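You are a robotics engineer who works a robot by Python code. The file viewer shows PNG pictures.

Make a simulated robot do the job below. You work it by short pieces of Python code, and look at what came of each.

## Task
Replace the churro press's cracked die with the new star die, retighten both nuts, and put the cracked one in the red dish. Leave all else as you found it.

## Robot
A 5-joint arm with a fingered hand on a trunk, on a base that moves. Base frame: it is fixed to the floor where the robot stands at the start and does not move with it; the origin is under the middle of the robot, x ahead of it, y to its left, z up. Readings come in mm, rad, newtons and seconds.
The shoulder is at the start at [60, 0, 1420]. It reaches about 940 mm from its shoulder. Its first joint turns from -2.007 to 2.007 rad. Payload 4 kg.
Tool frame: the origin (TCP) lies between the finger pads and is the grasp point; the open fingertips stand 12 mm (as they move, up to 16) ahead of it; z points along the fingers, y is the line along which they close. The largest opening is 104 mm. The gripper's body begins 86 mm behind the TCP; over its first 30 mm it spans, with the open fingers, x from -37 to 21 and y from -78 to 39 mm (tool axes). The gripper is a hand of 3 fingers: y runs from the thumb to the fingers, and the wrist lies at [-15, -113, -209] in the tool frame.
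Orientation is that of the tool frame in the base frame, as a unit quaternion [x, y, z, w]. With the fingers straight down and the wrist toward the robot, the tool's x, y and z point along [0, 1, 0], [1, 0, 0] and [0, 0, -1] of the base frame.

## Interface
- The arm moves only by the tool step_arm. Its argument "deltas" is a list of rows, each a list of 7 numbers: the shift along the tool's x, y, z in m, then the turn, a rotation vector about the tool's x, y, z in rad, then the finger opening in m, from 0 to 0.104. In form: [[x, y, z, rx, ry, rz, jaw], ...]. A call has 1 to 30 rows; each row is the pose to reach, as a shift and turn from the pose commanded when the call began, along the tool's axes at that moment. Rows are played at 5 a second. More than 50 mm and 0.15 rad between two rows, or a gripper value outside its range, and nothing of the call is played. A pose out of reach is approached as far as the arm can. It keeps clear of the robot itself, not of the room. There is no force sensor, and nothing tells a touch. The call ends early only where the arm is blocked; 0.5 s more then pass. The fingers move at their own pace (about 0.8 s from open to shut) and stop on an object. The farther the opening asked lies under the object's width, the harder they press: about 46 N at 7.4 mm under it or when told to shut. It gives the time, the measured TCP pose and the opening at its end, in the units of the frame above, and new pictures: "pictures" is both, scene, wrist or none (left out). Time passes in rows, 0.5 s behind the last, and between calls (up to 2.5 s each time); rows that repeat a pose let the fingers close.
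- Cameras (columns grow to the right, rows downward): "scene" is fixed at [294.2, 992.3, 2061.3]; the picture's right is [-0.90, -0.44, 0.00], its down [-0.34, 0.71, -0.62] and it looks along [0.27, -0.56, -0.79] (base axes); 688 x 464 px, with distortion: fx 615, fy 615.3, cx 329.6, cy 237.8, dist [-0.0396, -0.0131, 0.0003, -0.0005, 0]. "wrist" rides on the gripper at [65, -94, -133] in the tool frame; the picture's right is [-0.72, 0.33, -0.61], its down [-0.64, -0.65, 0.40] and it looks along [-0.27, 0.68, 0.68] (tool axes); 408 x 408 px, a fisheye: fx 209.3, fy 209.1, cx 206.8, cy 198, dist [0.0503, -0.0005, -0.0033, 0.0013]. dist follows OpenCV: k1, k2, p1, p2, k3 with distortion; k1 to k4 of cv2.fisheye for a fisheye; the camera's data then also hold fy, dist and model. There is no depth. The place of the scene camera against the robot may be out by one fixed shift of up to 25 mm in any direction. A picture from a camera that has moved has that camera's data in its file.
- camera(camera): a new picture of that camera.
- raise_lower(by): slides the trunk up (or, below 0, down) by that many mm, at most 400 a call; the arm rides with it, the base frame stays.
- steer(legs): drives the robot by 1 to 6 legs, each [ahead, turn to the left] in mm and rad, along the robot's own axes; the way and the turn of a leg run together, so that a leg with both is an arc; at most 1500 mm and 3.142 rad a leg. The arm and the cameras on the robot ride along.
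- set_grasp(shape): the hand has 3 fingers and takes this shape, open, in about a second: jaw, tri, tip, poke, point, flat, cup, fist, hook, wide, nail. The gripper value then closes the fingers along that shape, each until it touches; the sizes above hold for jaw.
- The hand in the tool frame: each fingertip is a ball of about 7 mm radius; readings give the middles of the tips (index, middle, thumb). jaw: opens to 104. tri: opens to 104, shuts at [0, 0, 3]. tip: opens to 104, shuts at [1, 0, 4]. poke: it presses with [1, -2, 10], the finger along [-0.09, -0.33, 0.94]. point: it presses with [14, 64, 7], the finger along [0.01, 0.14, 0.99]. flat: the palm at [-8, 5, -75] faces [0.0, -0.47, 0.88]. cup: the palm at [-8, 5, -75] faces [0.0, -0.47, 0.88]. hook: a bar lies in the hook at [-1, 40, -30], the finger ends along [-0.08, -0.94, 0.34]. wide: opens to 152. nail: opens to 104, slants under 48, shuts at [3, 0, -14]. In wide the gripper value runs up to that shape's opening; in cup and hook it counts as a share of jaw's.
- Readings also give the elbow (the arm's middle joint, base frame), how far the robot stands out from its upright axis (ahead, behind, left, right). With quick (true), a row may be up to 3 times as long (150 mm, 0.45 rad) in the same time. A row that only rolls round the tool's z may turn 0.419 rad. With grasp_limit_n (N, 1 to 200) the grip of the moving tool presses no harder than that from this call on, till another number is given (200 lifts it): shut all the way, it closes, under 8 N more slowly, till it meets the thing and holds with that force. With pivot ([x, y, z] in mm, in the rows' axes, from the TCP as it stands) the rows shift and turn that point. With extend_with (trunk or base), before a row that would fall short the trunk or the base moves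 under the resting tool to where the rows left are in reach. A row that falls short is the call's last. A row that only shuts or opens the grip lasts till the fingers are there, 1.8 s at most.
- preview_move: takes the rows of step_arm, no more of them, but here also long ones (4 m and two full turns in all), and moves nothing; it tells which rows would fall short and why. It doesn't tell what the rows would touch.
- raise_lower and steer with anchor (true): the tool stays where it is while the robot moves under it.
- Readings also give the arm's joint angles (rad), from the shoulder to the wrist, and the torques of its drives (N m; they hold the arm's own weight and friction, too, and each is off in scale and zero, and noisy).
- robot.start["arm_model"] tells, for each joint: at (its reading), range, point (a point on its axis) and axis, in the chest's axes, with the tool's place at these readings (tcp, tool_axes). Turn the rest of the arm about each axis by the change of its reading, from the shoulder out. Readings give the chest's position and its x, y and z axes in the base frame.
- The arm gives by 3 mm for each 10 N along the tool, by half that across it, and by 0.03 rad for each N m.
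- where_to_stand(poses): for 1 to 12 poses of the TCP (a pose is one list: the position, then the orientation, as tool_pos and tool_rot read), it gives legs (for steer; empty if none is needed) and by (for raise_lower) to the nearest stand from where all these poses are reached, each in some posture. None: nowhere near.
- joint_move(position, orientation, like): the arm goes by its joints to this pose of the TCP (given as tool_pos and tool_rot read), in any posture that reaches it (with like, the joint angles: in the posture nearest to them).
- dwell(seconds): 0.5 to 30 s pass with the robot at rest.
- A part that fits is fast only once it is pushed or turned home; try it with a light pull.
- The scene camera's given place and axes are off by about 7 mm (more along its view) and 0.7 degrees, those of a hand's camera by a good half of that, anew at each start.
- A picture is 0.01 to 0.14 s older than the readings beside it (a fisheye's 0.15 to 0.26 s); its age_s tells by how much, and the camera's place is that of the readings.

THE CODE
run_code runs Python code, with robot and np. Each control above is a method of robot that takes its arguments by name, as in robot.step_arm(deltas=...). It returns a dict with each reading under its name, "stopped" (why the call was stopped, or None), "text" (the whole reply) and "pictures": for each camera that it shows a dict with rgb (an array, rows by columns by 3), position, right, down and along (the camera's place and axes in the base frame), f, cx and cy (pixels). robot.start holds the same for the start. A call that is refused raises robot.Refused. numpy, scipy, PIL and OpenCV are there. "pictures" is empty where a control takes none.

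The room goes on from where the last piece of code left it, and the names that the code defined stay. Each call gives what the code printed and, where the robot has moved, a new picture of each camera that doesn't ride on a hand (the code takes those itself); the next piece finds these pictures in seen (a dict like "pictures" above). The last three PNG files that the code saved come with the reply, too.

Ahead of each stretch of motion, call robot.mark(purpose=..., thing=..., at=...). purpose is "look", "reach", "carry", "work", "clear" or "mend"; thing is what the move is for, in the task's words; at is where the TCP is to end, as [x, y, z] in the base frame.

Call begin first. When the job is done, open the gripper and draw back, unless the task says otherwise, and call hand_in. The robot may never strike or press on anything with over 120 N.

Request:
begin()

```text
The code runs in /workdir/runs/start0.
clock: 0.0
tool_pos: [309.2, -137.7, 955.7]
tool_rot: [0.857, 0.454, 0.137, 0.203]
width: 103.7
shape: jaw
fingertips: [[5.6, 58.0, 3.3], [-11.3, 59.1, 3.6], [0.3, -58.4, 2.2]]
joint angles: [0.562, 1.689, 0.0, 2.323, 0.0, -2.011, 0.054]
joint torques: [0.31, -12.74, 0.11, 3.18, 0.0, -0.95, 0.07]
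elbow: [341.1, -178.6, 1341.0]
trunk travel left (down, up): [-933.0, 57.0]
robot x, y, heading: [-2.8, 0.1, -0.0]
stands out: [426.0, 286.0, 326.0, 326.0]
chest position: [-0.5, -0.1, 1420.8]
chest axes: [[1.0, 0.0, 0.0], [0.0, 1.0, 0.0], [0.0, 0.0, 1.0]]
at 0 s; pictures: scene
```

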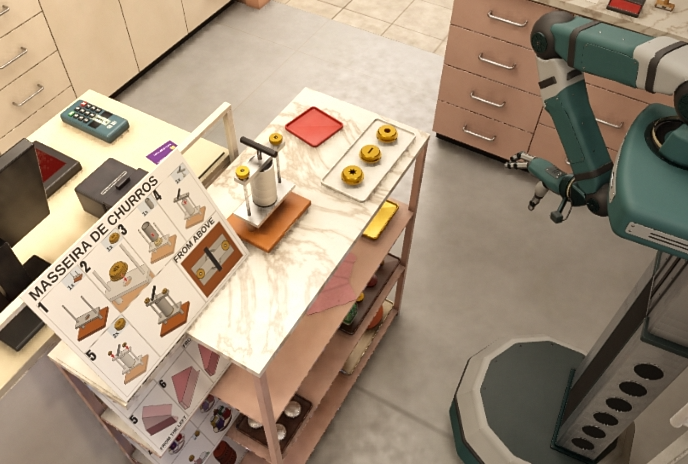

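```python
from PIL import Image
import cv2
s=robot.start
print({k:v for k,v in s.items() if k not in('pictures','text')})
p=s['pictures']['scene']
print({k:v for k,v in p.items() if k!='rgb'})
def crop(rgb,box,sc,name):
    im=Image.fromarray(rgb).crop(box); im=im.resize((im.width*sc,im.height*sc),Image.LANCZOS); im.save(name)
crop(p['rgb'],(10,140,260,410),4,'a.png')
crop(p['rgb'],(210,90,430,270),5,'b.png')
r=robot.camera(camera='wrist')
w=r['pictures']['wrist']
print({k:v for k,v in w.items() if k!='rgb'})
crop(w['rgb'],(0,0,408,408),2,'c.png')
```

```text
{'stopped': None, 'clock': 0.0, 'tool_pos': [309.2, -137.7, 955.7], 'tool_rot': [0.857, 0.454, 0.137, 0.203], 'width': 103.7, 'shape': 'jaw', 'fingertips': [[5.6, 58.0, 3.3], [-11.3, 59.1, 3.6], [0.3, -58.4, 2.2]], 'joint angles': [0.562, 1.689, 0.0, 2.323, 0.0, -2.011, 0.054], 'joint torques': [0.31, -12.74, 0.11, 3.18, 0.0, -0.95, 0.07], 'elbow': [341.1, -178.6, 1341.0], 'trunk travel left (down, up)': [-933.0, 57.0], 'robot x, y, heading': [-2.8, 0.1, -0.0], 'stands out': [426.0, 286.0, 326.0, 326.0], 'chest position': [-0.5, -0.1, 1420.8], 'chest axes': [[1.0, 0.0, 0.0], [0.0, 1.0, 0.0], [0.0, 0.0, 1.0]], 'arm_model': {'at': [0.56252, 1.68896, 0.0, 2.32356, 0.0, -2.0101, 0.05411], 'range': [[-1.95477, 1.95477], [-0.31416, 2.70526], [0.0, 0.0], [0.03491, 2.56563], [0.0, 0.0], [-2.00713, 2.00713], [-3.00197, 3.00197]], 'point': [[60.0, 0.0, -99.9], [60.0, 0.0, 0.1], [145.5, -53.9, -11.9], [341.3, -177.4, -77.1], [288.2, -144.0, -178.7], [132.2, -45.6, -334.1], [186.0, -79.5, -363.4]], 'axis': [[0.0, 0.0, -1.0], [0.5334, 0.8459, 0.0], [0.0, 0.0, 0.0], [0.5334, 0.8459, 0.0], [0.0, 0.0, 0.0], [0.5334, 0.8459, 0.0], [0.7683, -0.4844, -0.4184]], 'slides': [False, False, False, False, False, False, False], 'tcp': [309.9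, -137.5, -463.8], 'tool_axes': [[0.5518, 0.8326, 0.0492], [0.7215, -0.5061, 0.4725], [0.4183, -0.2252, -0.88]]}}
{'position': array([ 294.2,  992.3, 2061.3]), 'right': array([-0.8986, -0.4388,  0.    ]), 'down': array([-0.3449,  0.7063, -0.6182]), 'along': array([ 0.2713, -0.5555, -0.786 ]), 'f': 615.0, 'cx': 329.6, 'cy': 237.8, 'fy': 615.3, 'dist': array([-0.0396, -0.0131,  0.0003, -0.0005,  0.    ]), 'model': 'radial', 'age_s': 0.127}
{'position': array([ 222.5,   -6.1, 1030.6]), 'right': array([-0.4177, -0.625 ,  0.6596]), 'down': array([-0.6561, -0.2949, -0.6948]), 'along': array([ 0.6287, -0.7229, -0.2868]), 'f': 209.3, 'cx': 206.8, 'cy': 198.0, 'fy': 209.1, 'dist': array([ 0.0503, -0.0005, -0.0033,  0.0013]), 'model': 'fisheye', 'age_s': 0.214}
at 0 s; pictures: a.png, b.png, c.png
```

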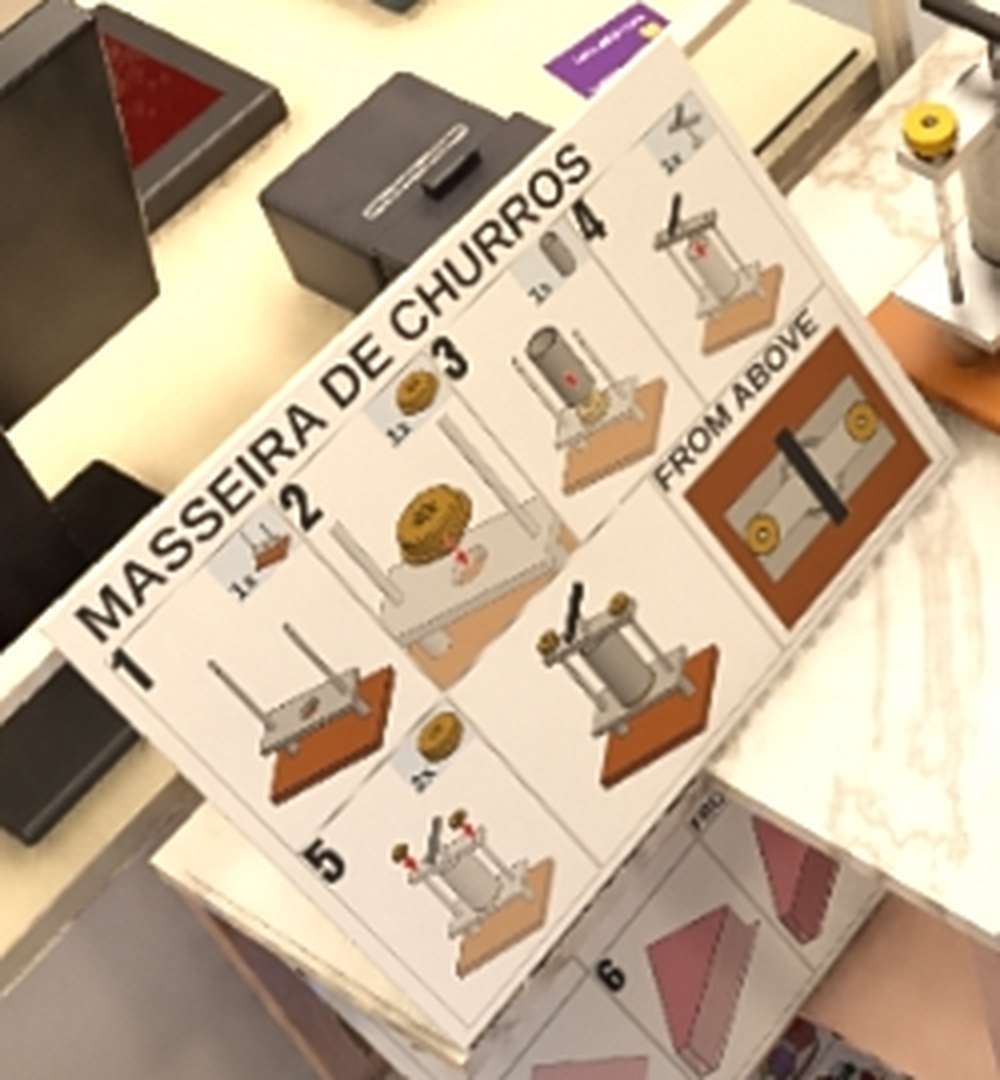

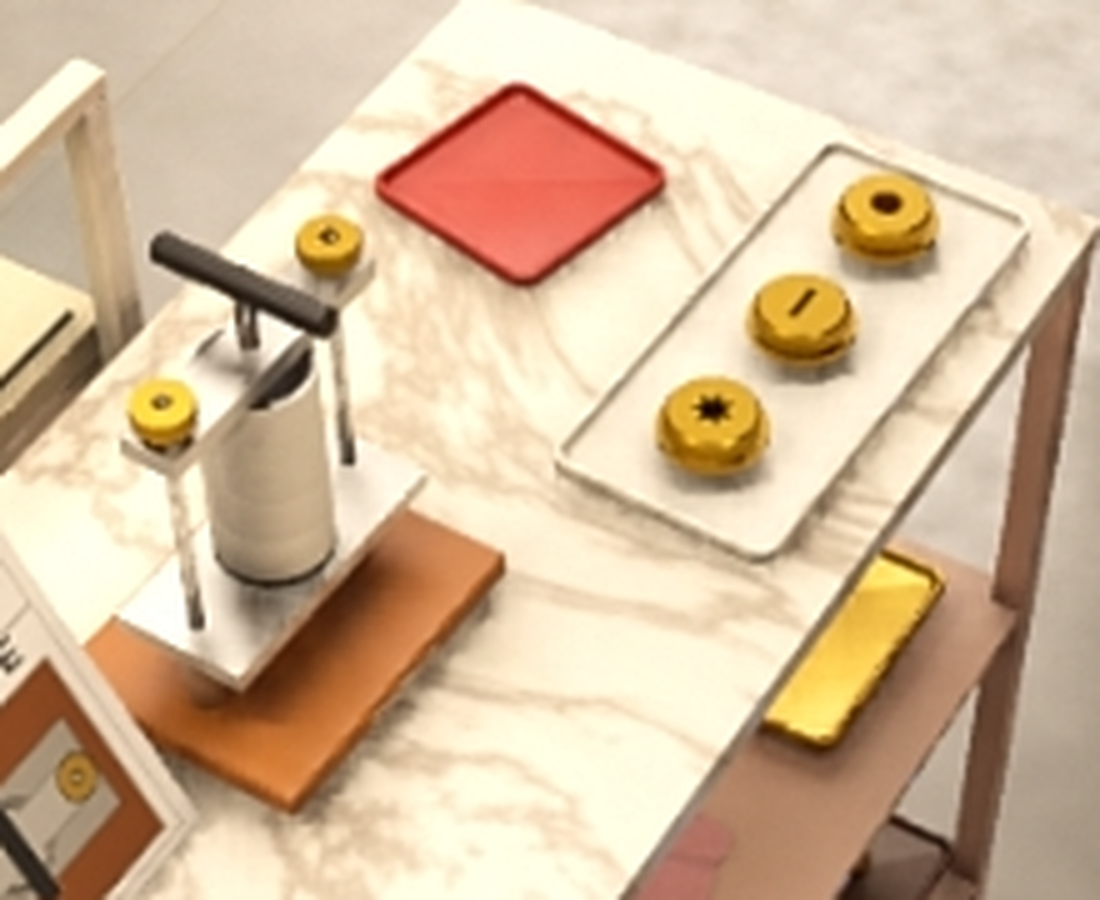

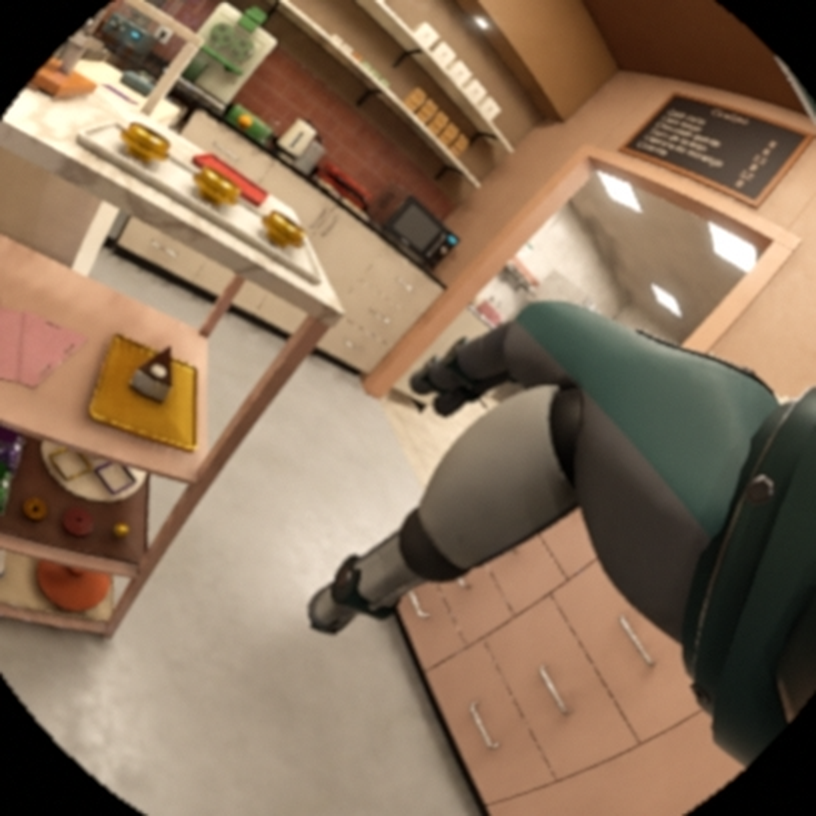

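```python
from scipy.spatial.transform import Rotation as Rot
from scipy.optimize import least_squares
np.set_printoptions(precision=2,suppress=True,linewidth=160)
def Kof(c): return np.array([[c['f'],0,c['cx']],[0,c['fy'],c['cy']],[0,0,1.]])
def Rof(c):
    M=np.array([c['right'],c['down'],c['along']],float).T
    u,_,vt=np.linalg.svd(M); return u@vt
def ray(c,uv):
    uv=np.array(uv,float).reshape(-1,1,2)
    if c['model']=='fisheye':
        x=(uv[:,0,0]-c['cx'])/c['f']; y=(uv[:,0,1]-c['cy'])/c['fy']; td=np.hypot(x,y); t=td.copy(); k=c['dist']
        for _ in range(30): t=td/(1+k[0]*t**2+k[1]*t**4+k[2]*t**6+k[3]*t**8)
        d=np.stack([np.sin(t)*x/np.maximum(td,1e-9),np.sin(t)*y/np.maximum(td,1e-9),np.cos(t)],1)
    else:
        n=cv2.undistortPoints(uv,Kof(c),np.array(c['dist'],float))[:,0]
        d=np.c_[n,np.ones(len(n))]; d/=np.linalg.norm(d,axis=1)[:,None]
    return (d@Rof(c).T).squeeze()
def proj(c,P):
    P=np.array(P,float).reshape(-1,3); q=(P-c['position'])@Rof(c); k=c['dist']
    if c['model']=='fisheye':
        r=np.hypot(q[:,0],q[:,1]); t=np.arctan2(r,q[:,2]); td=t*(1+k[0]*t**2+k[1]*t**4+k[2]*t**6+k[3]*t**8)
        x=td*q[:,0]/np.maximum(r,1e-9); y=td*q[:,1]/np.maximum(r,1e-9)
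    else:
        a=q[:,0]/q[:,2]; b=q[:,1]/q[:,2]; r2=a*a+b*b; g=1+k[0]*r2+k[1]*r2**2+k[4]*r2**3
        x=a*g+2*k[2]*a*b+k[3]*(r2+2*a*a); y=b*g+k[2]*(r2+2*b*b)+2*k[3]*a*b
    return np.stack([c['f']*x+c['cx'],c['fy']*y+c['cy']],1).squeeze()
def onz(c,uv,z):
    d=ray(c,uv).reshape(-1,3); t=(z-c['position'][2])/d[:,2]; return (c['position']+d*t[:,None]).squeeze()
def tri(obs):
    A=np.zeros((3,3));b=np.zeros(3)
    for c,uv in obs:
        d=ray(c,uv); M=np.eye(3)-np.outer(d,d); A+=M; b+=M@c['position']
    X=np.linalg.solve(A,b)
    return X,[float(np.linalg.norm(np.cross(X-c['position'],ray(c,uv)))) for c,uv in obs]
S0=p; W0=w
def sb(x,y): return (210+(x+.5)/5-.5,90+(y+.5)/5-.5)
def wc(x,y): return ((x+.5)/2-.5,(y+.5)/2-.5)
for n,a,b in [('corner',sb(1098,220),wc(343,315)),('star',sb(713,425),wc(145,142)),('slot',sb(802,318),wc(217,187)),('round',sb(886,217),wc(283,228)),('dish',sb(521,183),wc(230,179)),('basecorner',sb(503,555),wc(95,85))]:
    print(n,tri([(S0,a),(W0,b)]))
crop(W0['rgb'],(0,10,190,180),6,'a.png')
crop(S0['rgb'],(220,120,320,260),8,'b.png')
crop(S0['rgb'],(90,220,180,320),10,'c.png')
```

```text
corner (array([ 604.92, -264.34,  911.36]), [2.860944900769002, 2.860944900768873])
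star (array([716.63,   0.11, 939.66]), [6.030033681691317, 6.030033681691384])
slot (array([708.78, -92.61, 938.44]), [5.0116958432252305, 5.011695843225204])
round (array([ 699.63, -182.6 ,  939.85]), [4.515590482577046, 4.515590482576964])
dish (array([ 895.01, -134.87,  923.48]), [6.108215581228775, 6.108215581228685])
basecorner (array([779.7 , 103.07, 942.17]), [12.68970736627831, 12.689707366278068])
at 0 s; pictures: a.png, b.png, c.png
```

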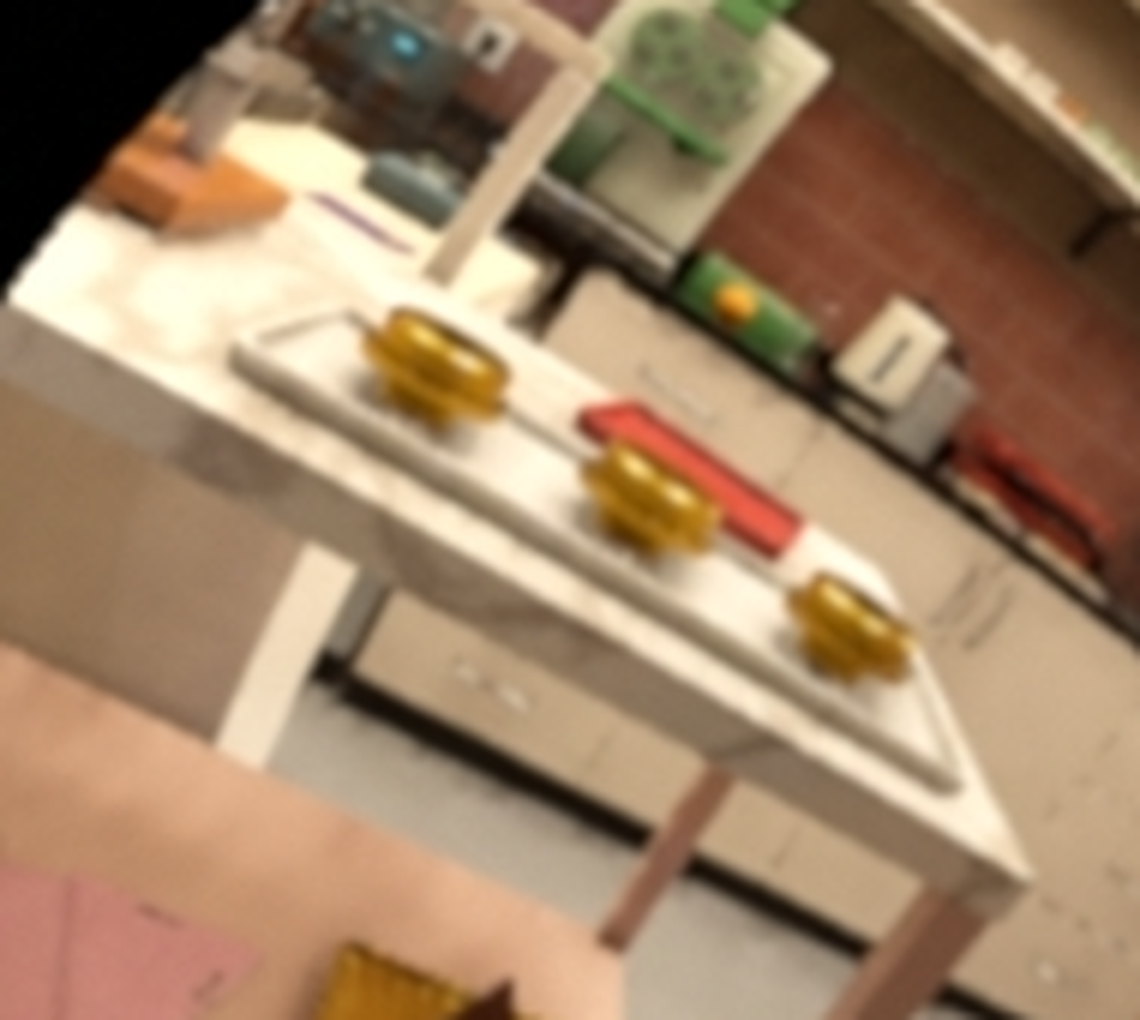

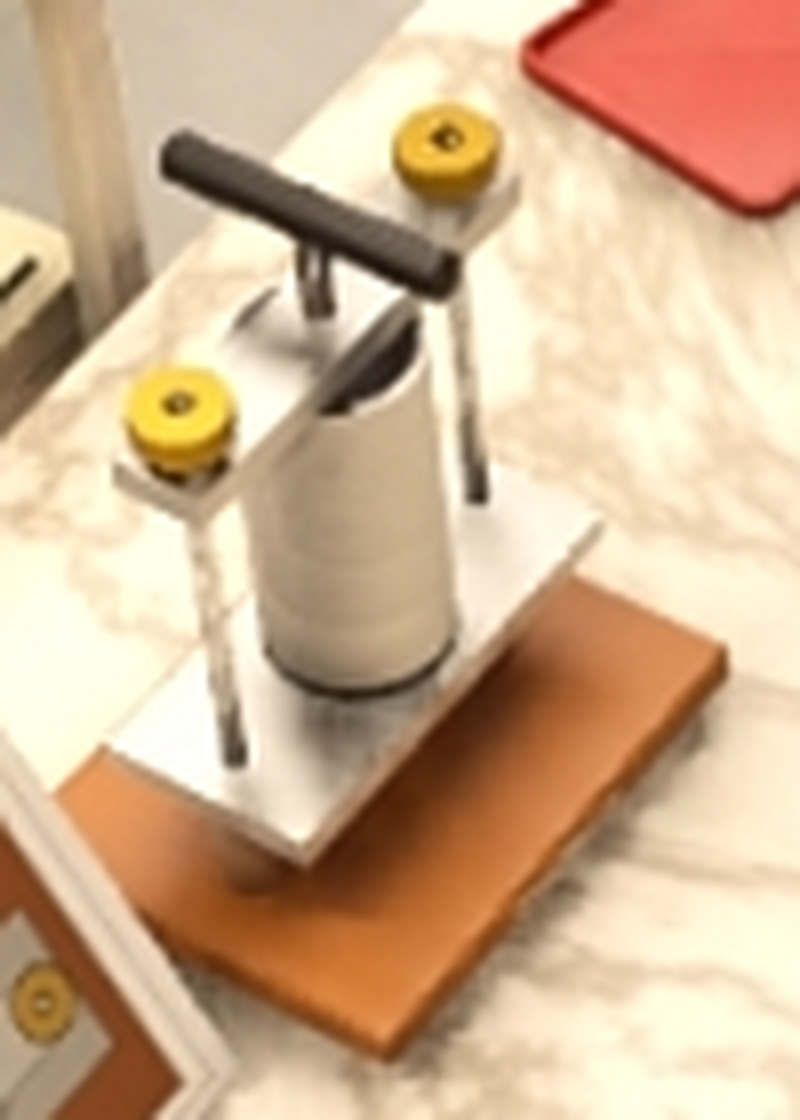

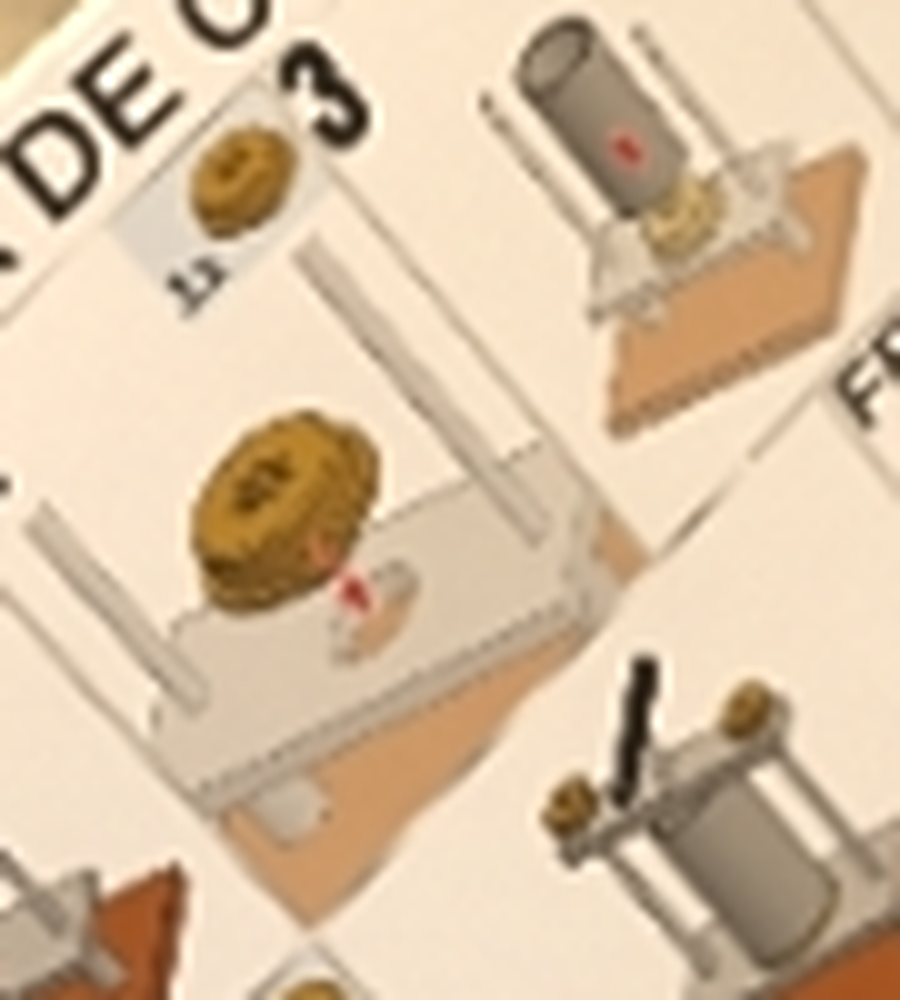

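```python
def s8(x,y): return (220+(x+.5)/8-.5,120+(y+.5)/8-.5)
zt=912
for n,uv in [('tcorner near R',(429,134)),('near L',(259,376)),('far R',(306,87)),('sheet botR',(249,253)),('sheet botL',(127,404)),('dish c',sb(521,183)),('dish1',sb(377,185)),('dish2',sb(518,83)),('dish3',sb(665,183)),('dish4',sb(525,285)),('tray1',sb(555,465)),('tray2',sb(765,562)),('tray3',sb(1032,222)),('tray4',sb(833,143))]:
    print(n,onz(S0,uv,zt))
for n,uv in [('b1',s8(727,648)),('b2',s8(388,1045)),('b3',s8(575,573))]: print(n,onz(S0,uv,930))
for z in (960,970,980):
    print(z,[onz(S0,s8(*u),z) for u in [(603,522),(305,850),(105,745),(235,765),(477,498)]])
for z in (1090,1100,1110,1120,1130):
    print(z,[onz(S0,s8(*u),z) for u in [(179,403),(447,138)]])
for z in (1140,1160,1180):
    print(z,[onz(S0,s8(*u),z) for u in [(172,155),(445,275)]])
print('sheet top',[onz(S0,(178,148),z) for z in (1100,1150,1200,1250)],[onz(S0,(20,297),z) for z in (1100,1150,1200,1250)])
print('floor', onz(S0,(400,313),0), onz(S0,(450,410),100), onz(S0,(435,140),0),onz(S0,(505,160),0))
```

```text
tcorner near R [ 604.52 -265.99  912.  ]
near L [663.16 562.44 912.  ]
far R [1002.14 -298.59  912.  ]
sheet botR [840.08 303.09 912.  ]
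sheet botL [867.01 729.95 912.  ]
dish c [ 903.27 -154.96  912.  ]
dish1 [ 974.41 -118.46  912.  ]
dish2 [ 943.47 -230.24  912.  ]
dish3 [ 831.39 -190.08  912.  ]
dish4 [864.28 -83.02 912.  ]
tray1 [790.38  28.73 912.  ]
tray2 [666.75  41.99 912.  ]
tray3 [ 636.66 -250.16  912.  ]
tray4 [ 760.79 -261.97  912.  ]
b1 [778.04 108.85 930.  ]
b2 [796.15 287.6  930.  ]
b3 [834.78 101.84 930.  ]
960 [array([822.73, 103.11, 960.  ]), array([839.36, 255.29, 960.  ]), array([912.48, 246.53, 960.  ]), array([874.07, 236.38, 960.  ]), array([862.23, 111.19, 960.  ])]
970 [array([817.94, 111.19, 970.  ]), array([834.41, 261.98, 970.  ]), array([906.87, 253.3 , 970.  ]), array([868.81, 243.25, 970.  ]), array([857.07, 119.19, 970.  ])]
980 [array([813.14, 119.26, 980.  ]), array([829.46, 268.67, 980.  ]), array([901.26, 260.07, 980.  ]), array([863.54, 250.11, 980.  ]), array([851.92, 127.19, 980.  ])]
1090 [array([ 886.4 ,  219.72, 1090.  ]), array([ 872.11,   94.07, 1090.  ])]
1100 [array([ 880.3 ,  227.68, 1100.  ]), array([ 866.16,  103.32, 1100.  ])]
1110 [array([ 874.2 ,  235.63, 1110.  ]), array([ 860.21,  112.57, 1110.  ])]
1120 [array([ 868.1 ,  243.58, 1120.  ]), array([ 854.26,  121.81, 1120.  ])]
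1130 [array([ 862.01,  251.54, 1130.  ]), array([ 848.31,  131.06, 1130.  ])]
1140 [array([ 906.69,  179.11, 1140.  ]), array([ 816.68,  187.38, 1140.  ])]
1160 [array([ 893.39,  196.76, 1160.  ]), array([ 805.34,  204.86, 1160.  ])]
1180 [array([ 880.1 ,  214.42, 1180.  ]), array([ 793.99,  222.33, 1180.  ])]
sheet top [array([1046.08,  231.47, 1100.  ]), array([1006.97,  271.05, 1150.  ]), array([ 967.86,  310.62, 1200.  ]), array([ 928.76,  350.19, 1250.  ])] [array([1083.86,  692.86, 1100.  ]), array([1042.79,  708.44, 1150.  ]), array([1001.72,  724.01, 1200.  ]), array([ 960.65,  739.58, 1250.  ])]
floor [ 595.84 -250.21    0.  ] [289.02  86.6  100.  ] [  809.41 -1236.81     0.  ] [  462.15 -1253.9      0.  ]
at 0 s; pictures: none, as the robot has not moved
```

```python
AM=s['arm_model']; q0=np.array(AM['at']); PT=np.array(AM['point']); AX=np.array(AM['axis'],float)
T0=np.array(AM['tcp']); u_,_,v_=np.linalg.svd(np.array(AM['tool_axes']).T); R0=u_@v_
def fk_chest(q):
    R=np.eye(3); t=np.zeros(3); pts=[]
    for i in (0,1,3,5,6):
        pts.append(R@PT[i]+t)
        Ri=Rot.from_rotvec(AX[i]/np.linalg.norm(AX[i])*(q[i]-q0[i])).as_matrix()
        t=R@(PT[i]-Ri@PT[i])+t; R=R@Ri
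    return R@T0+t,R@R0,pts
A_T=R0.T@AX[6]; A_T/=np.linalg.norm(A_T); W_T=R0.T@(PT[5]-T0)
print(A_T,W_T)
Rdown=np.array([[0,1,0],[1,0,0],[0,0,-1.]]).T
def Rz(a): return Rot.from_rotvec([0,0,a]).as_matrix()
def Rtool(psi,th=0,phi=0):
    # psi: azimuth of closing line, th: fingers lower than thumb, phi: roll about the closing line
    return Rz(psi)@Rot.from_rotvec([0,th,0]).as_matrix()@Rdown@Rot.from_rotvec([0,phi,0]).as_matrix()
ST={}
def upd(r):
    ST['r']=r; ST['p']=np.array(r['tool_pos']); ST['R']=Rot.from_quat(r['tool_rot']).as_matrix()
    ST['C']=np.array(r['chest position']); ST['CR']=np.array(r['chest axes']).T
    return r
upd(s)
SH=ST['C']+ST['CR']@np.array([60,0,0.])
def resid(P,R):
    W=P+R@W_T; a=R@A_T; d=W-SH; n=np.array([-d[1],d[0],0]); n/=np.linalg.norm(n); return float(a@n)
from scipy.optimize import brentq
def Rfree(P,th=0,phi=0,off=np.zeros(3)):
    # level grip, yaw follows the arm; off = tool point that is to be at P
    P=np.array(P,float); az=np.arctan2(P[1]-SH[1],P[0]-SH[0]); a=Rtool(0,th,phi)@A_T; az-=np.arctan2(a[1],a[0])
    f=lambda psi: resid(P-Rtool(psi,th,phi)@off,Rtool(psi,th,phi))
    psi=brentq(f,az-0.6,az+0.6); return Rtool(psi,th,phi),psi
def Rpsi(P,psi,th=0,off=np.zeros(3)):
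    P=np.array(P,float); f=lambda phi: resid(P-Rtool(psi,th,phi)@off,Rtool(psi,th,phi))
    phi=brentq(f,-1.3,1.3); return Rtool(psi,th,phi),phi
def angs(R):
    y=R[:,1]; psi=np.arctan2(y[1],y[0]); th=-np.arcsin(y[2]); M=Rtool(psi,th,0).T@R; return psi,th,np.arctan2(M[0,2],M[0,0])
CMD={'p':ST['p'].copy(),'R':ST['R'].copy(),'w':103.7}
def rows_of(path):
    out=[]
    for P,R,wd in path:
        out.append([*(CMD['R'].T@(P-CMD['p'])/1000),*Rot.from_matrix(CMD['R'].T@R).as_rotvec(),wd/1000])
    return [[float(x) for x in r] for r in out]
print(np.degrees(angs(ST['R'])),resid(ST['p'],ST['R']))
def ease(n): 
    t=np.arange(1,n+1)/n; return 0.5*t+0.5*(t*t*(3-2*t))
from scipy.interpolate import PchipInterpolator
def spline(wps,step=35,rstep=0.1,start=None,nmin=1):
    # wps: list of (P,th,phi,width); smooth path through them from the commanded pose, yaw follows the arm
    if start is None:
        _,th,phi=angs(CMD['R']); start=(CMD['p'],th,phi,CMD['w'])
    V=np.array([[*w[0],w[1],w[2],w[3]] for w in [start]+list(wps)],float)
    d=[max(np.linalg.norm(V[i+1,:3]-V[i,:3])/step,np.linalg.norm(V[i+1,3:5]-V[i,3:5])*1.3/rstep,1e-3) for i in range(len(V)-1)]
    u=np.r_[0,np.cumsum(d)]; f=PchipInterpolator(u,V); n=max(nmin,int(np.ceil(u[-1])))
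    while True:
        path=[]
        for t in ease(n)*u[-1]:
            v=f(min(t,u[-1])); path.append((v[:3],Rfree(v[:3],v[3],v[4])[0],float(np.clip(v[5],0,104))))
        pp=[(np.array(start[0],float),Rfree(start[0],start[1],start[2])[0],0)]+path
        if all(np.linalg.norm(a[0]-b[0])<48 and Rot.from_matrix(a[1].T@b[1]).magnitude()<0.14 for a,b in zip(pp,pp[1:])): return path
        n+=1
path=spline([((440,0,1265),0,0,60)])
print(len(path))
print(robot.preview_move(deltas=rows_of(path))['text'])
```

```text
[0.  0.6 0.8] [ -15.16 -113.44 -209.16]
[-35.   -28.17   3.28] 0.009660000851257558
11
would fall short: row 3, 4, 5, 6, 7, 8, 9, 10, 11 (row 3: joint 3 at its end (1 is at the shoulder); short by 4.0 mm and 0.0 rad; another posture of the arm reaches the last pose; with extend_with the robot looks for a place from which the rows are in reach)
fingertips at the last pose, as now bent (base frame): [[499.0, 4.0, 1262.0], [500.0, -13.0, 1261.0], [382.0, 3.0, 1263.0]]
at 0 s; pictures: scene
```

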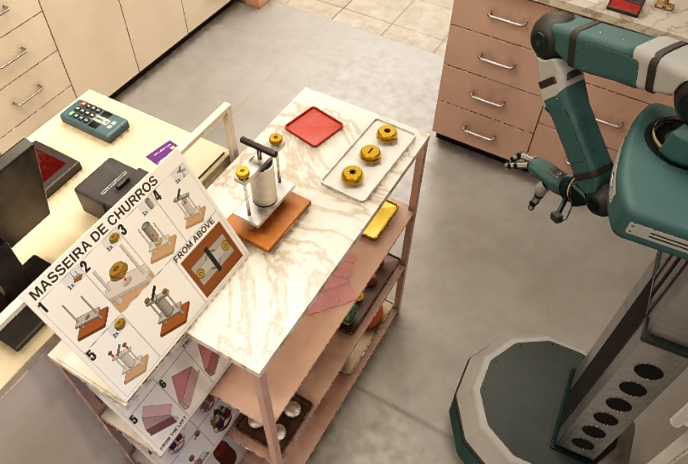

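```python
RNG=np.array(AM['range'])
def ik(P,R,C=None,CR=None,qs=None):
    C=ST['C'] if C is None else C; CR=ST['CR'] if CR is None else CR
    Pc=CR.T@(P-C); Rc=CR.T@R; idx=[0,1,3,5,6]
    def f(x):
        q=np.zeros(7); q[idx]=x; p_,R_,_=fk_chest(q); return np.r_[p_-Pc,200*Rot.from_matrix(R_.T@Rc).as_rotvec()]
    x0=np.array([-np.arctan2(Pc[1],Pc[0]-60),1.0,1.7,-0.3,0]) if qs is None else qs
    r=least_squares(f,x0); return r.x,np.linalg.norm(r.fun)
path=spline([((420,-105,1080),-0.25,0.02,90),((520,0,1265),0,0,60)])
for P,R,wd in path: print(P,*ik(P,R))
print(robot.preview_move(deltas=rows_of(path))['text'])
# check the work poses from the intended stand
SH_keep=SH.copy(); hd=-0.1; Cn=np.array([250,235,1420.8]); CRn=Rz(hd); SH=Cn+CRn@np.array([60,0,0])
for n,P in [('nutR',(855,120,1112)),('nutL',(868,243,1112)),('lift',(858,145,1200)),('die',(862,180,985)),('star',(716,0,938)),('dish',(900,-150,935)),('park',(720,330,925)),('park2',(720,330,1200))]:
    P=np.array(P,float); R,psi=Rfree(P); print(n,np.degrees(psi).round(1),*ik(P,R,Cn,CRn))
for th in (0,0.1,0.17):
  for psi in (-45,-30,0,20,30):
    P=np.array((855,120,1112.)); R,phi=Rpsi(P,np.radians(psi-10),th); print(th,psi,np.degrees(phi).round(1),*ik(P,R,Cn,CRn), (R@W_T).round())
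SH=SH_keep
```

```text
[ 324.64 -135.55  970.55] [ 0.53  1.6   2.37 -1.93  0.05] 0.03367799038559625
[ 344.69 -131.66  990.57] [ 0.49  1.47  2.43 -1.82  0.05] 0.032478789116223546
[ 367.67 -125.64 1014.91] [ 0.44  1.31  2.49 -1.67  0.04] 0.0311310658690688
[ 391.76 -117.45 1042.69] [ 0.39  1.13  2.53 -1.48  0.03] 0.029743683108774434
[ 415.1  -107.42 1073.01] [ 0.34  0.94  2.56 -1.27  0.03] 0.028416171553287687
[ 436.74  -95.41 1104.88] [ 0.29  0.76  2.56 -1.04  0.02] 0.027196838025507562
[ 457.2   -80.42 1137.17] [ 0.24  0.6   2.54 -0.81  0.02] 0.026063312522289876
[ 475.65  -63.3  1168.81] [ 0.19  0.47  2.5  -0.59  0.01] 0.02504718381075494
[ 491.4   -45.28 1198.64] [ 0.14  0.37  2.45 -0.4   0.01] 0.024173425187316563
[ 504.08  -27.75 1225.45] [ 0.1   0.3   2.4  -0.25  0.  ] 0.023457482268549382
[ 513.58  -12.17 1247.99] [ 0.06  0.26  2.34 -0.12  0.  ] 0.02290634137829112
[ 520.   -0. 1265.] [ 0.03  0.23  2.3  -0.03  0.  ] 0.02252145924441376
every row is in reach
fingertips at the last pose, as now bent (base frame): [[579.0, 4.0, 1262.0], [580.0, -13.0, 1261.0], [462.0, 2.0, 1263.0]]
nutR -12.9 [ 0.12  0.79  1.94 -0.24  0.  ] 0.020838245748642504
nutL -0.1 [-0.1   0.8   1.93 -0.23  0.  ] 0.020802598383162223
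lift -10.3 [ 0.08  0.57  1.99 -0.07  0.  ] 0.0208591449314575
die -6.6 [ 0.02  1.13  1.78 -0.41  0.  ] 0.020862585690000462
star -31.3 [ 0.45  1.22  1.97 -0.69  0.  ] 0.02240093396810342
dish -33.9 [0.49 1.52 0.96 0.01 0.  ] 0.019062380796422657
park 11.8 [-0.31  1.26  2.06 -0.82  0.  ] 0.02336297748196189
park2 11.8 [-0.31  0.34  2.44 -0.29  0.  ] 0.023362977481959625
0 -45 39.0 [ 0.16  0.87  2.11 -0.75  0.93] 0.02357447120443756 [-182.   11.  153.]
0 -30 21.0 [ 0.15  0.81  2.03 -0.42  0.57] 0.02223940026591588 [-144.    5.  190.]
0 0 -2.0 [ 0.12  0.79  1.94 -0.24 -0.06] 0.020750702567583764 [-113.   12.  210.]
0 20 -16.9 [ 0.09  0.79  1.97 -0.32 -0.47] 0.020392238132674427 [-120.   26.  205.]
0 30 -26.0 [ 0.08  0.8   2.02 -0.44 -0.68] 0.020354123504218165 [-133.   35.  195.]
0.1 -45 33.8 [ 0.16  0.83  2.07 -0.52  0.92] 0.022303724606091358 [-161.    5.  176.]
0.1 -30 18.1 [ 0.15  0.8   1.96 -0.23  0.56] 0.020899491504152053 [-123.   -1.  204.]
0.1 0 -1.7 [ 0.12  0.8   1.87 -0.07 -0.06] 0.019518720269637545 [-92.   7. 220.]
0.1 20 -14.6 [ 0.09  0.8   1.9  -0.14 -0.46] 0.01925465922787718 [-97.  21. 217.]
0.1 30 -22.5 [ 0.08  0.79  1.94 -0.25 -0.68] 0.01928539024576119 [-110.   30.  209.]
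0.17 -45 29.8 [ 0.16  0.81  2.02 -0.35  0.91] 0.02124745754743138 [-143.    0.  191.]
0.17 -30 16.0 [ 0.15  0.8   1.91 -0.1   0.56] 0.019867381699653987 [-107.   -5.  213.]
0.17 0 -1.5 [ 0.12  0.81  1.81  0.04 -0.06] 0.018599887797321604 [-77.   4. 226.]
0.17 20 -12.9 [ 0.09  0.81  1.84 -0.02 -0.46] 0.01839547122289145 [-81.  18. 223.]
0.17 30 -19.9 [ 0.08  0.8   1.88 -0.11 -0.67] 0.018461387813704405 [-92.  27. 218.]
at 0 s; pictures: scene
```

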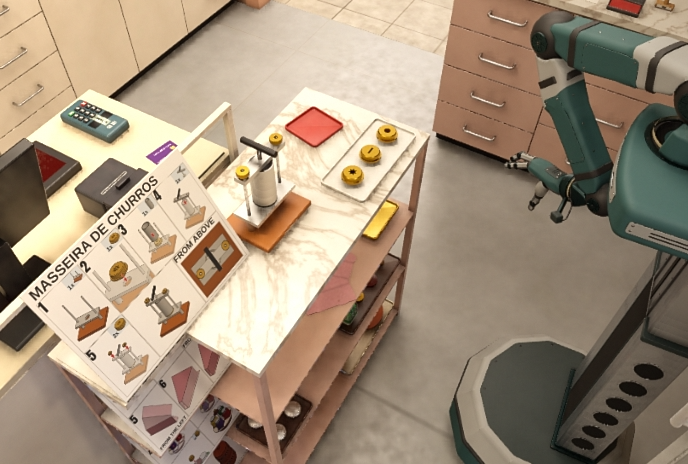

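```python
LOG=[]
def play(path,pictures='wrist',quiet=False,**kw):
    r=None
    for i in range(0,len(path),30):
        seg=path[i:i+30]; last=i+30>=len(path)
        a=dict(deltas=rows_of(seg),**kw)
        if last and pictures: a['pictures']=pictures
        r=upd(robot.step_arm(**a))
        CMD.update(p=np.array(seg[-1][0],float),R=seg[-1][1],w=seg[-1][2])
        if r['stopped']: print('STOPPED',r['stopped']); print(r['text']); break
    LOG.append((dict(CMD),r))
    if not quiet: rep()
    return r
def rep():
    r=ST['r']; print('t',r['clock'],'p',ST['p'],'err',ST['p']-CMD['p'],'rot err',np.degrees(Rot.from_matrix(ST['R']@CMD['R'].T).as_rotvec()),'ang',np.degrees(angs(ST['R'])),'w',r['width'],'tq',r['joint torques'])
def legs_end(legs):
    x=y=h=0
    for L,a in legs:
        c=L*np.sinc(a/2/np.pi); x+=c*np.cos(h+a/2); y+=c*np.sin(h+a/2); h+=a
    return np.array([x,y,h])
sol=least_squares(lambda v: legs_end([(50,v[0]),(v[1],0),(50,-v[0]-0.08)])[:2]-[242,186],[0.7,220]).x
legs=[[50,float(sol[0])],[float(sol[1]),0],[50,float(-sol[0]-0.08)]]; print(legs)
robot.mark(purpose='reach',thing='right nut of the churro press',at=[760,145,1265])
path=spline([((440,-105,1080),-0.25,0.02,104),((520,0,1265),0,0,104)])
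r=play(path); Wa=r['pictures']['wrist']
r=upd(robot.steer(legs=legs)); print(r['text'])
Wb=robot.camera(camera='wrist')['pictures']['wrist']
crop(Wa['rgb'],(0,0,408,408),2,'a.png');crop(Wb['rgb'],(0,0,408,408),3,'b.png')
```

```text
[[50, 0.7829685849250537], [213.67028442069625, 0], [50, -0.8629685849250537]]
t 3.0 p [ 521.8   -1.1 1263.4] err [ 1.8 -1.1 -1.6] rot err [ 0.16 -0.16 -0.23] ang [-2.11 -0.16  0.17] w 103.5 tq [-0.3, -10.57, 0.27, -6.36, 0.04, -0.7, -0.01]
clock: 9.1
tool_pos: [756.7, 139.9, 1264.2]
tool_rot: [0.748, 0.664, 0.001, 0.0]
width: 103.5
shape: jaw
fingertips: [[5.6, 58.0, 3.3], [-11.3, 59.1, 3.6], [0.3, -58.4, 2.2]]
joint angles: [0.033, 0.227, 0.0, 2.302, 0.0, -0.035, 0.003]
joint torques: [0.72, -10.55, 0.02, -6.28, -0.04, -0.69, 0.02]
elbow: [408.7, 165.3, 1740.8]
trunk travel left (down, up): [-933.0, 57.0]
robot x, y, heading: [237.7, 181.5, -0.084]
stands out: [597.0, 286.0, 326.0, 326.0]
chest position: [236.4, 183.5, 1418.5]
chest axes: [[0.9967, -0.0808, 0.0001], [0.0808, 0.9967, -0.0003], [-0.0001, 0.0003, 1.0]]
at 9 s; pictures: scene, a.png, b.png
```

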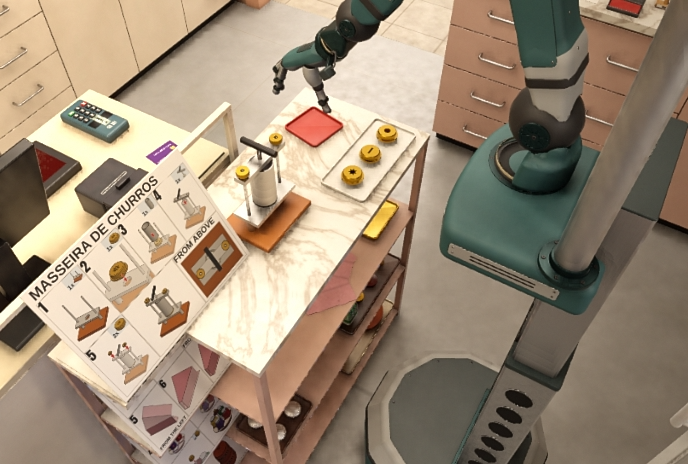

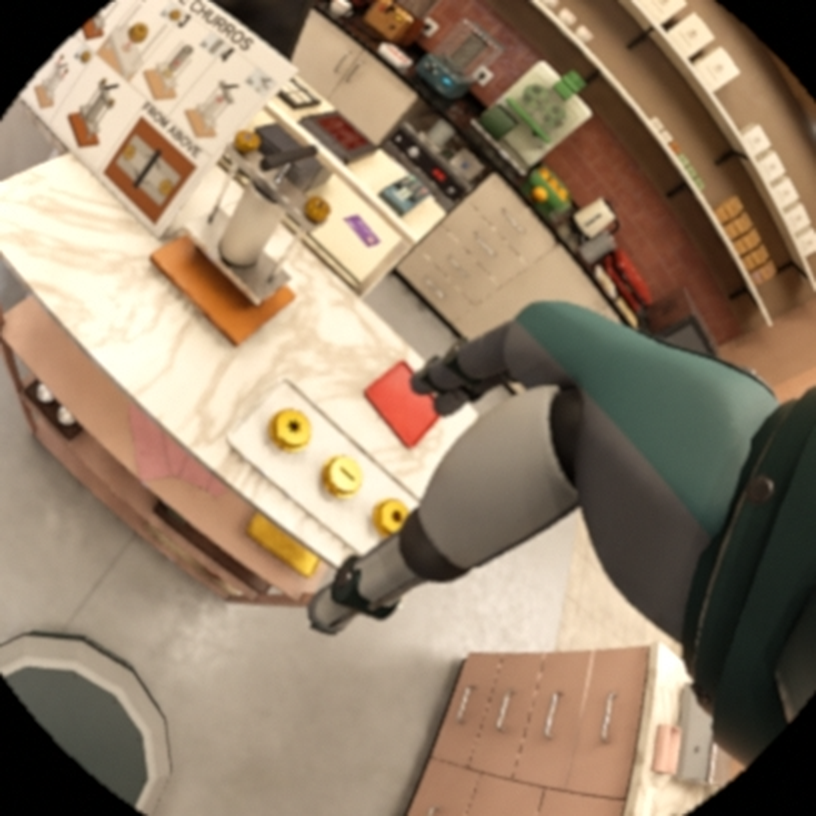

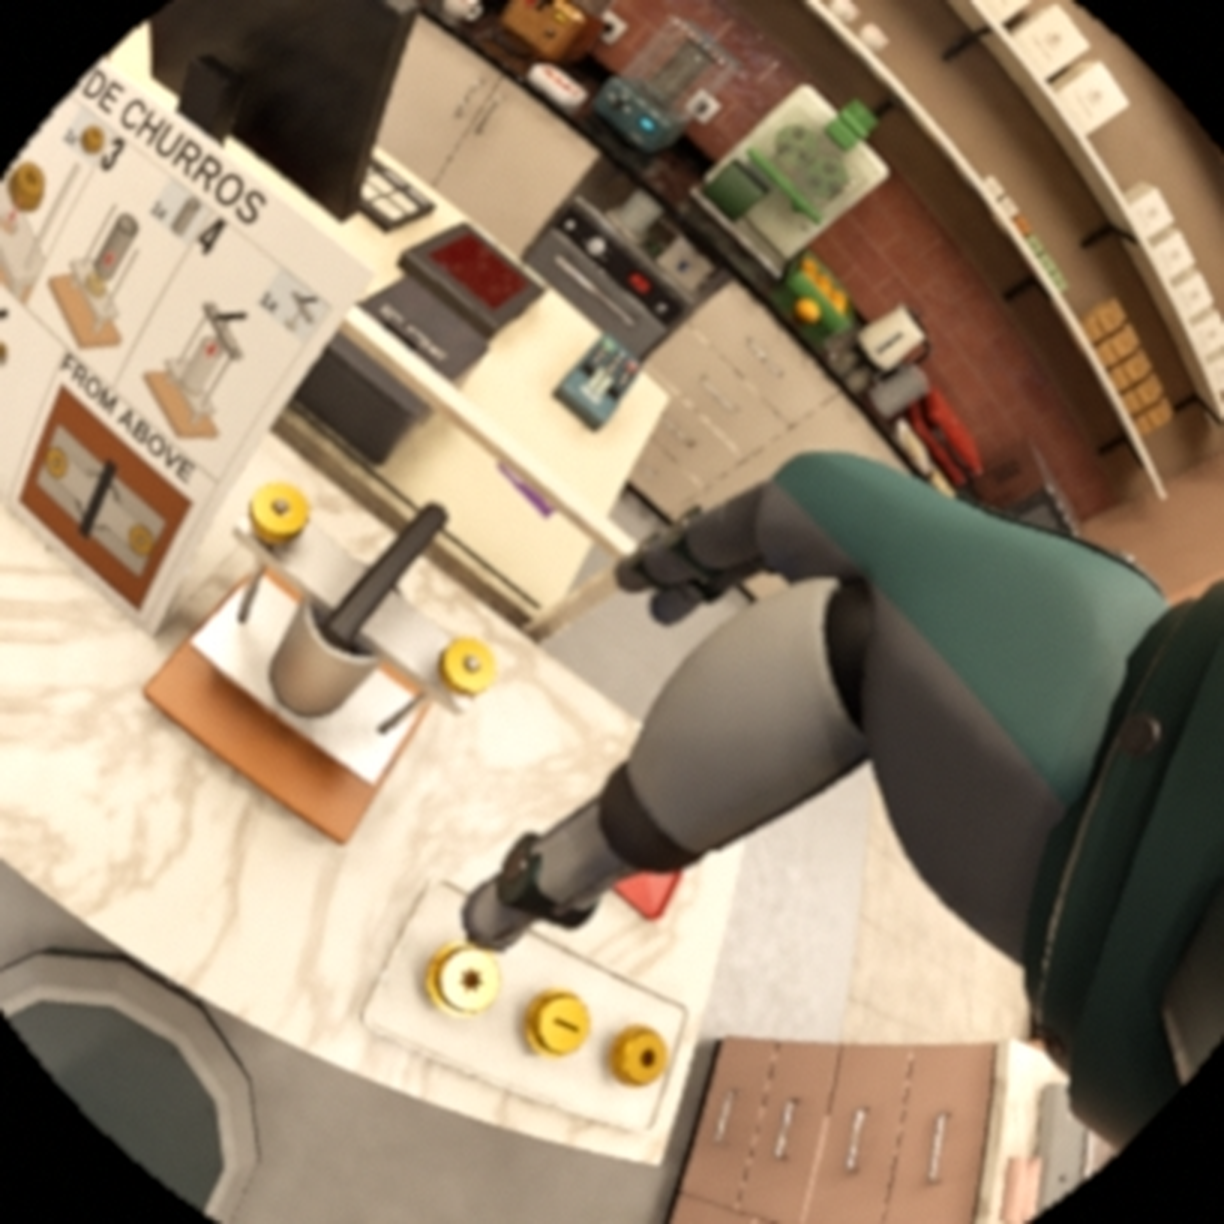

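```python
S1=r['pictures']['scene']
def z3(x,y): return ((x+.5)/3-.5,(y+.5)/3-.5)
crop(Wb['rgb'],(40,150,190,300),7,'a.png'); crop(Wa['rgb'],(65,55,185,175),8,'b.png'); crop(S1['rgb'],(250,0,420,130),6,'c.png')
for n,o in [('nutR',[(Wa,wc(317,206)),(Wb,z3(472,663)),(S0,s8(447,138))]),('nutL',[(Wa,wc(247,139)),(Wb,z3(280,508)),(S0,s8(179,403))]),
  ('b1',[(Wa,wc(238,342)),(Wb,z3(343,840)),(S0,s8(727,648))]),('b2',[(Wa,wc(151,257)),(Wb,z3(146,692)),(S0,s8(388,1045))]),
  ('star',[(Wa,wc(294,427)),(Wb,z3(471,979)),(S0,sb(713,407))]),('slot',[(Wa,wc(346,474)),(Wb,z3(567,1025)),(S0,sb(802,302))]),('round',[(Wa,wc(397,516)),(Wb,z3(648,1057)),(S0,sb(885,202))])]:
    print(n,tri(o),tri(o[:2]))
for rr in (s,LOG[0][1],r):
    p_,R_,_=fk_chest(rr['joint angles']); C=np.array(rr['chest position']);CR=np.array(rr['chest axes'])
    print(C+CR@p_,C+CR.T@p_,rr['tool_pos'])
```

```text
nutR (array([ 831.1 ,  145.83, 1133.23]), [8.066135484347672, 6.202447754937756, 13.844865952372679]) (array([ 824.91,  147.33, 1129.62]), [1.498544432541177, 1.498544432541056])
nutL (array([ 843.44,  264.8 , 1133.66]), [7.085018072274335, 7.596345407153923, 14.452295175758438]) (array([ 837.35,  266.  , 1129.44]), [0.1685003467560514, 0.16850034675595935])
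b1 (array([758.79, 127.45, 945.95]), [7.512750706090716, 4.942055966132962, 11.632084253958158]) (array([756.87, 127.83, 935.25]), [0.547735648076935, 0.5477356480767914])
b2 (array([778.1 , 297.62, 939.34]), [7.533323420209549, 5.523675466032641, 12.745599893418177]) (array([774.2 , 299.33, 931.89]), [0.10258653486182864, 0.10258653486204036])
star (array([703.45,   6.46, 959.99]), [8.719257002279779, 4.759538823102965, 12.561037950035862]) (array([700.81,   4.42, 947.64]), [0.0376194748542842, 0.03761947485444253])
slot (array([693.51, -80.78, 960.79]), [8.883023984886602, 4.08436558326192, 12.541872042127022]) (array([690.33, -83.96, 949.85]), [0.96732466462838, 0.9673246646284214])
round (array([ 685.38, -169.14,  960.18]), [8.049330282791402, 4.827553140469939, 12.210960334206808]) (array([ 682.43, -173.45,  949.32]), [0.19241624733735574, 0.19241624733739673])
[ 309.73 -137.64  957.14] [ 309.73 -137.64  957.14] [309.2, -137.7, 955.7]
[ 521.27   -1.18 1265.66] [ 521.21   -1.18 1265.45] [521.8, -1.1, 1263.4]
[ 756.11  225.63 1263.2 ] [ 756.13  141.27 1263.31] [756.7, 139.9, 1264.2]
at 9 s; pictures: a.png, b.png, c.png
```

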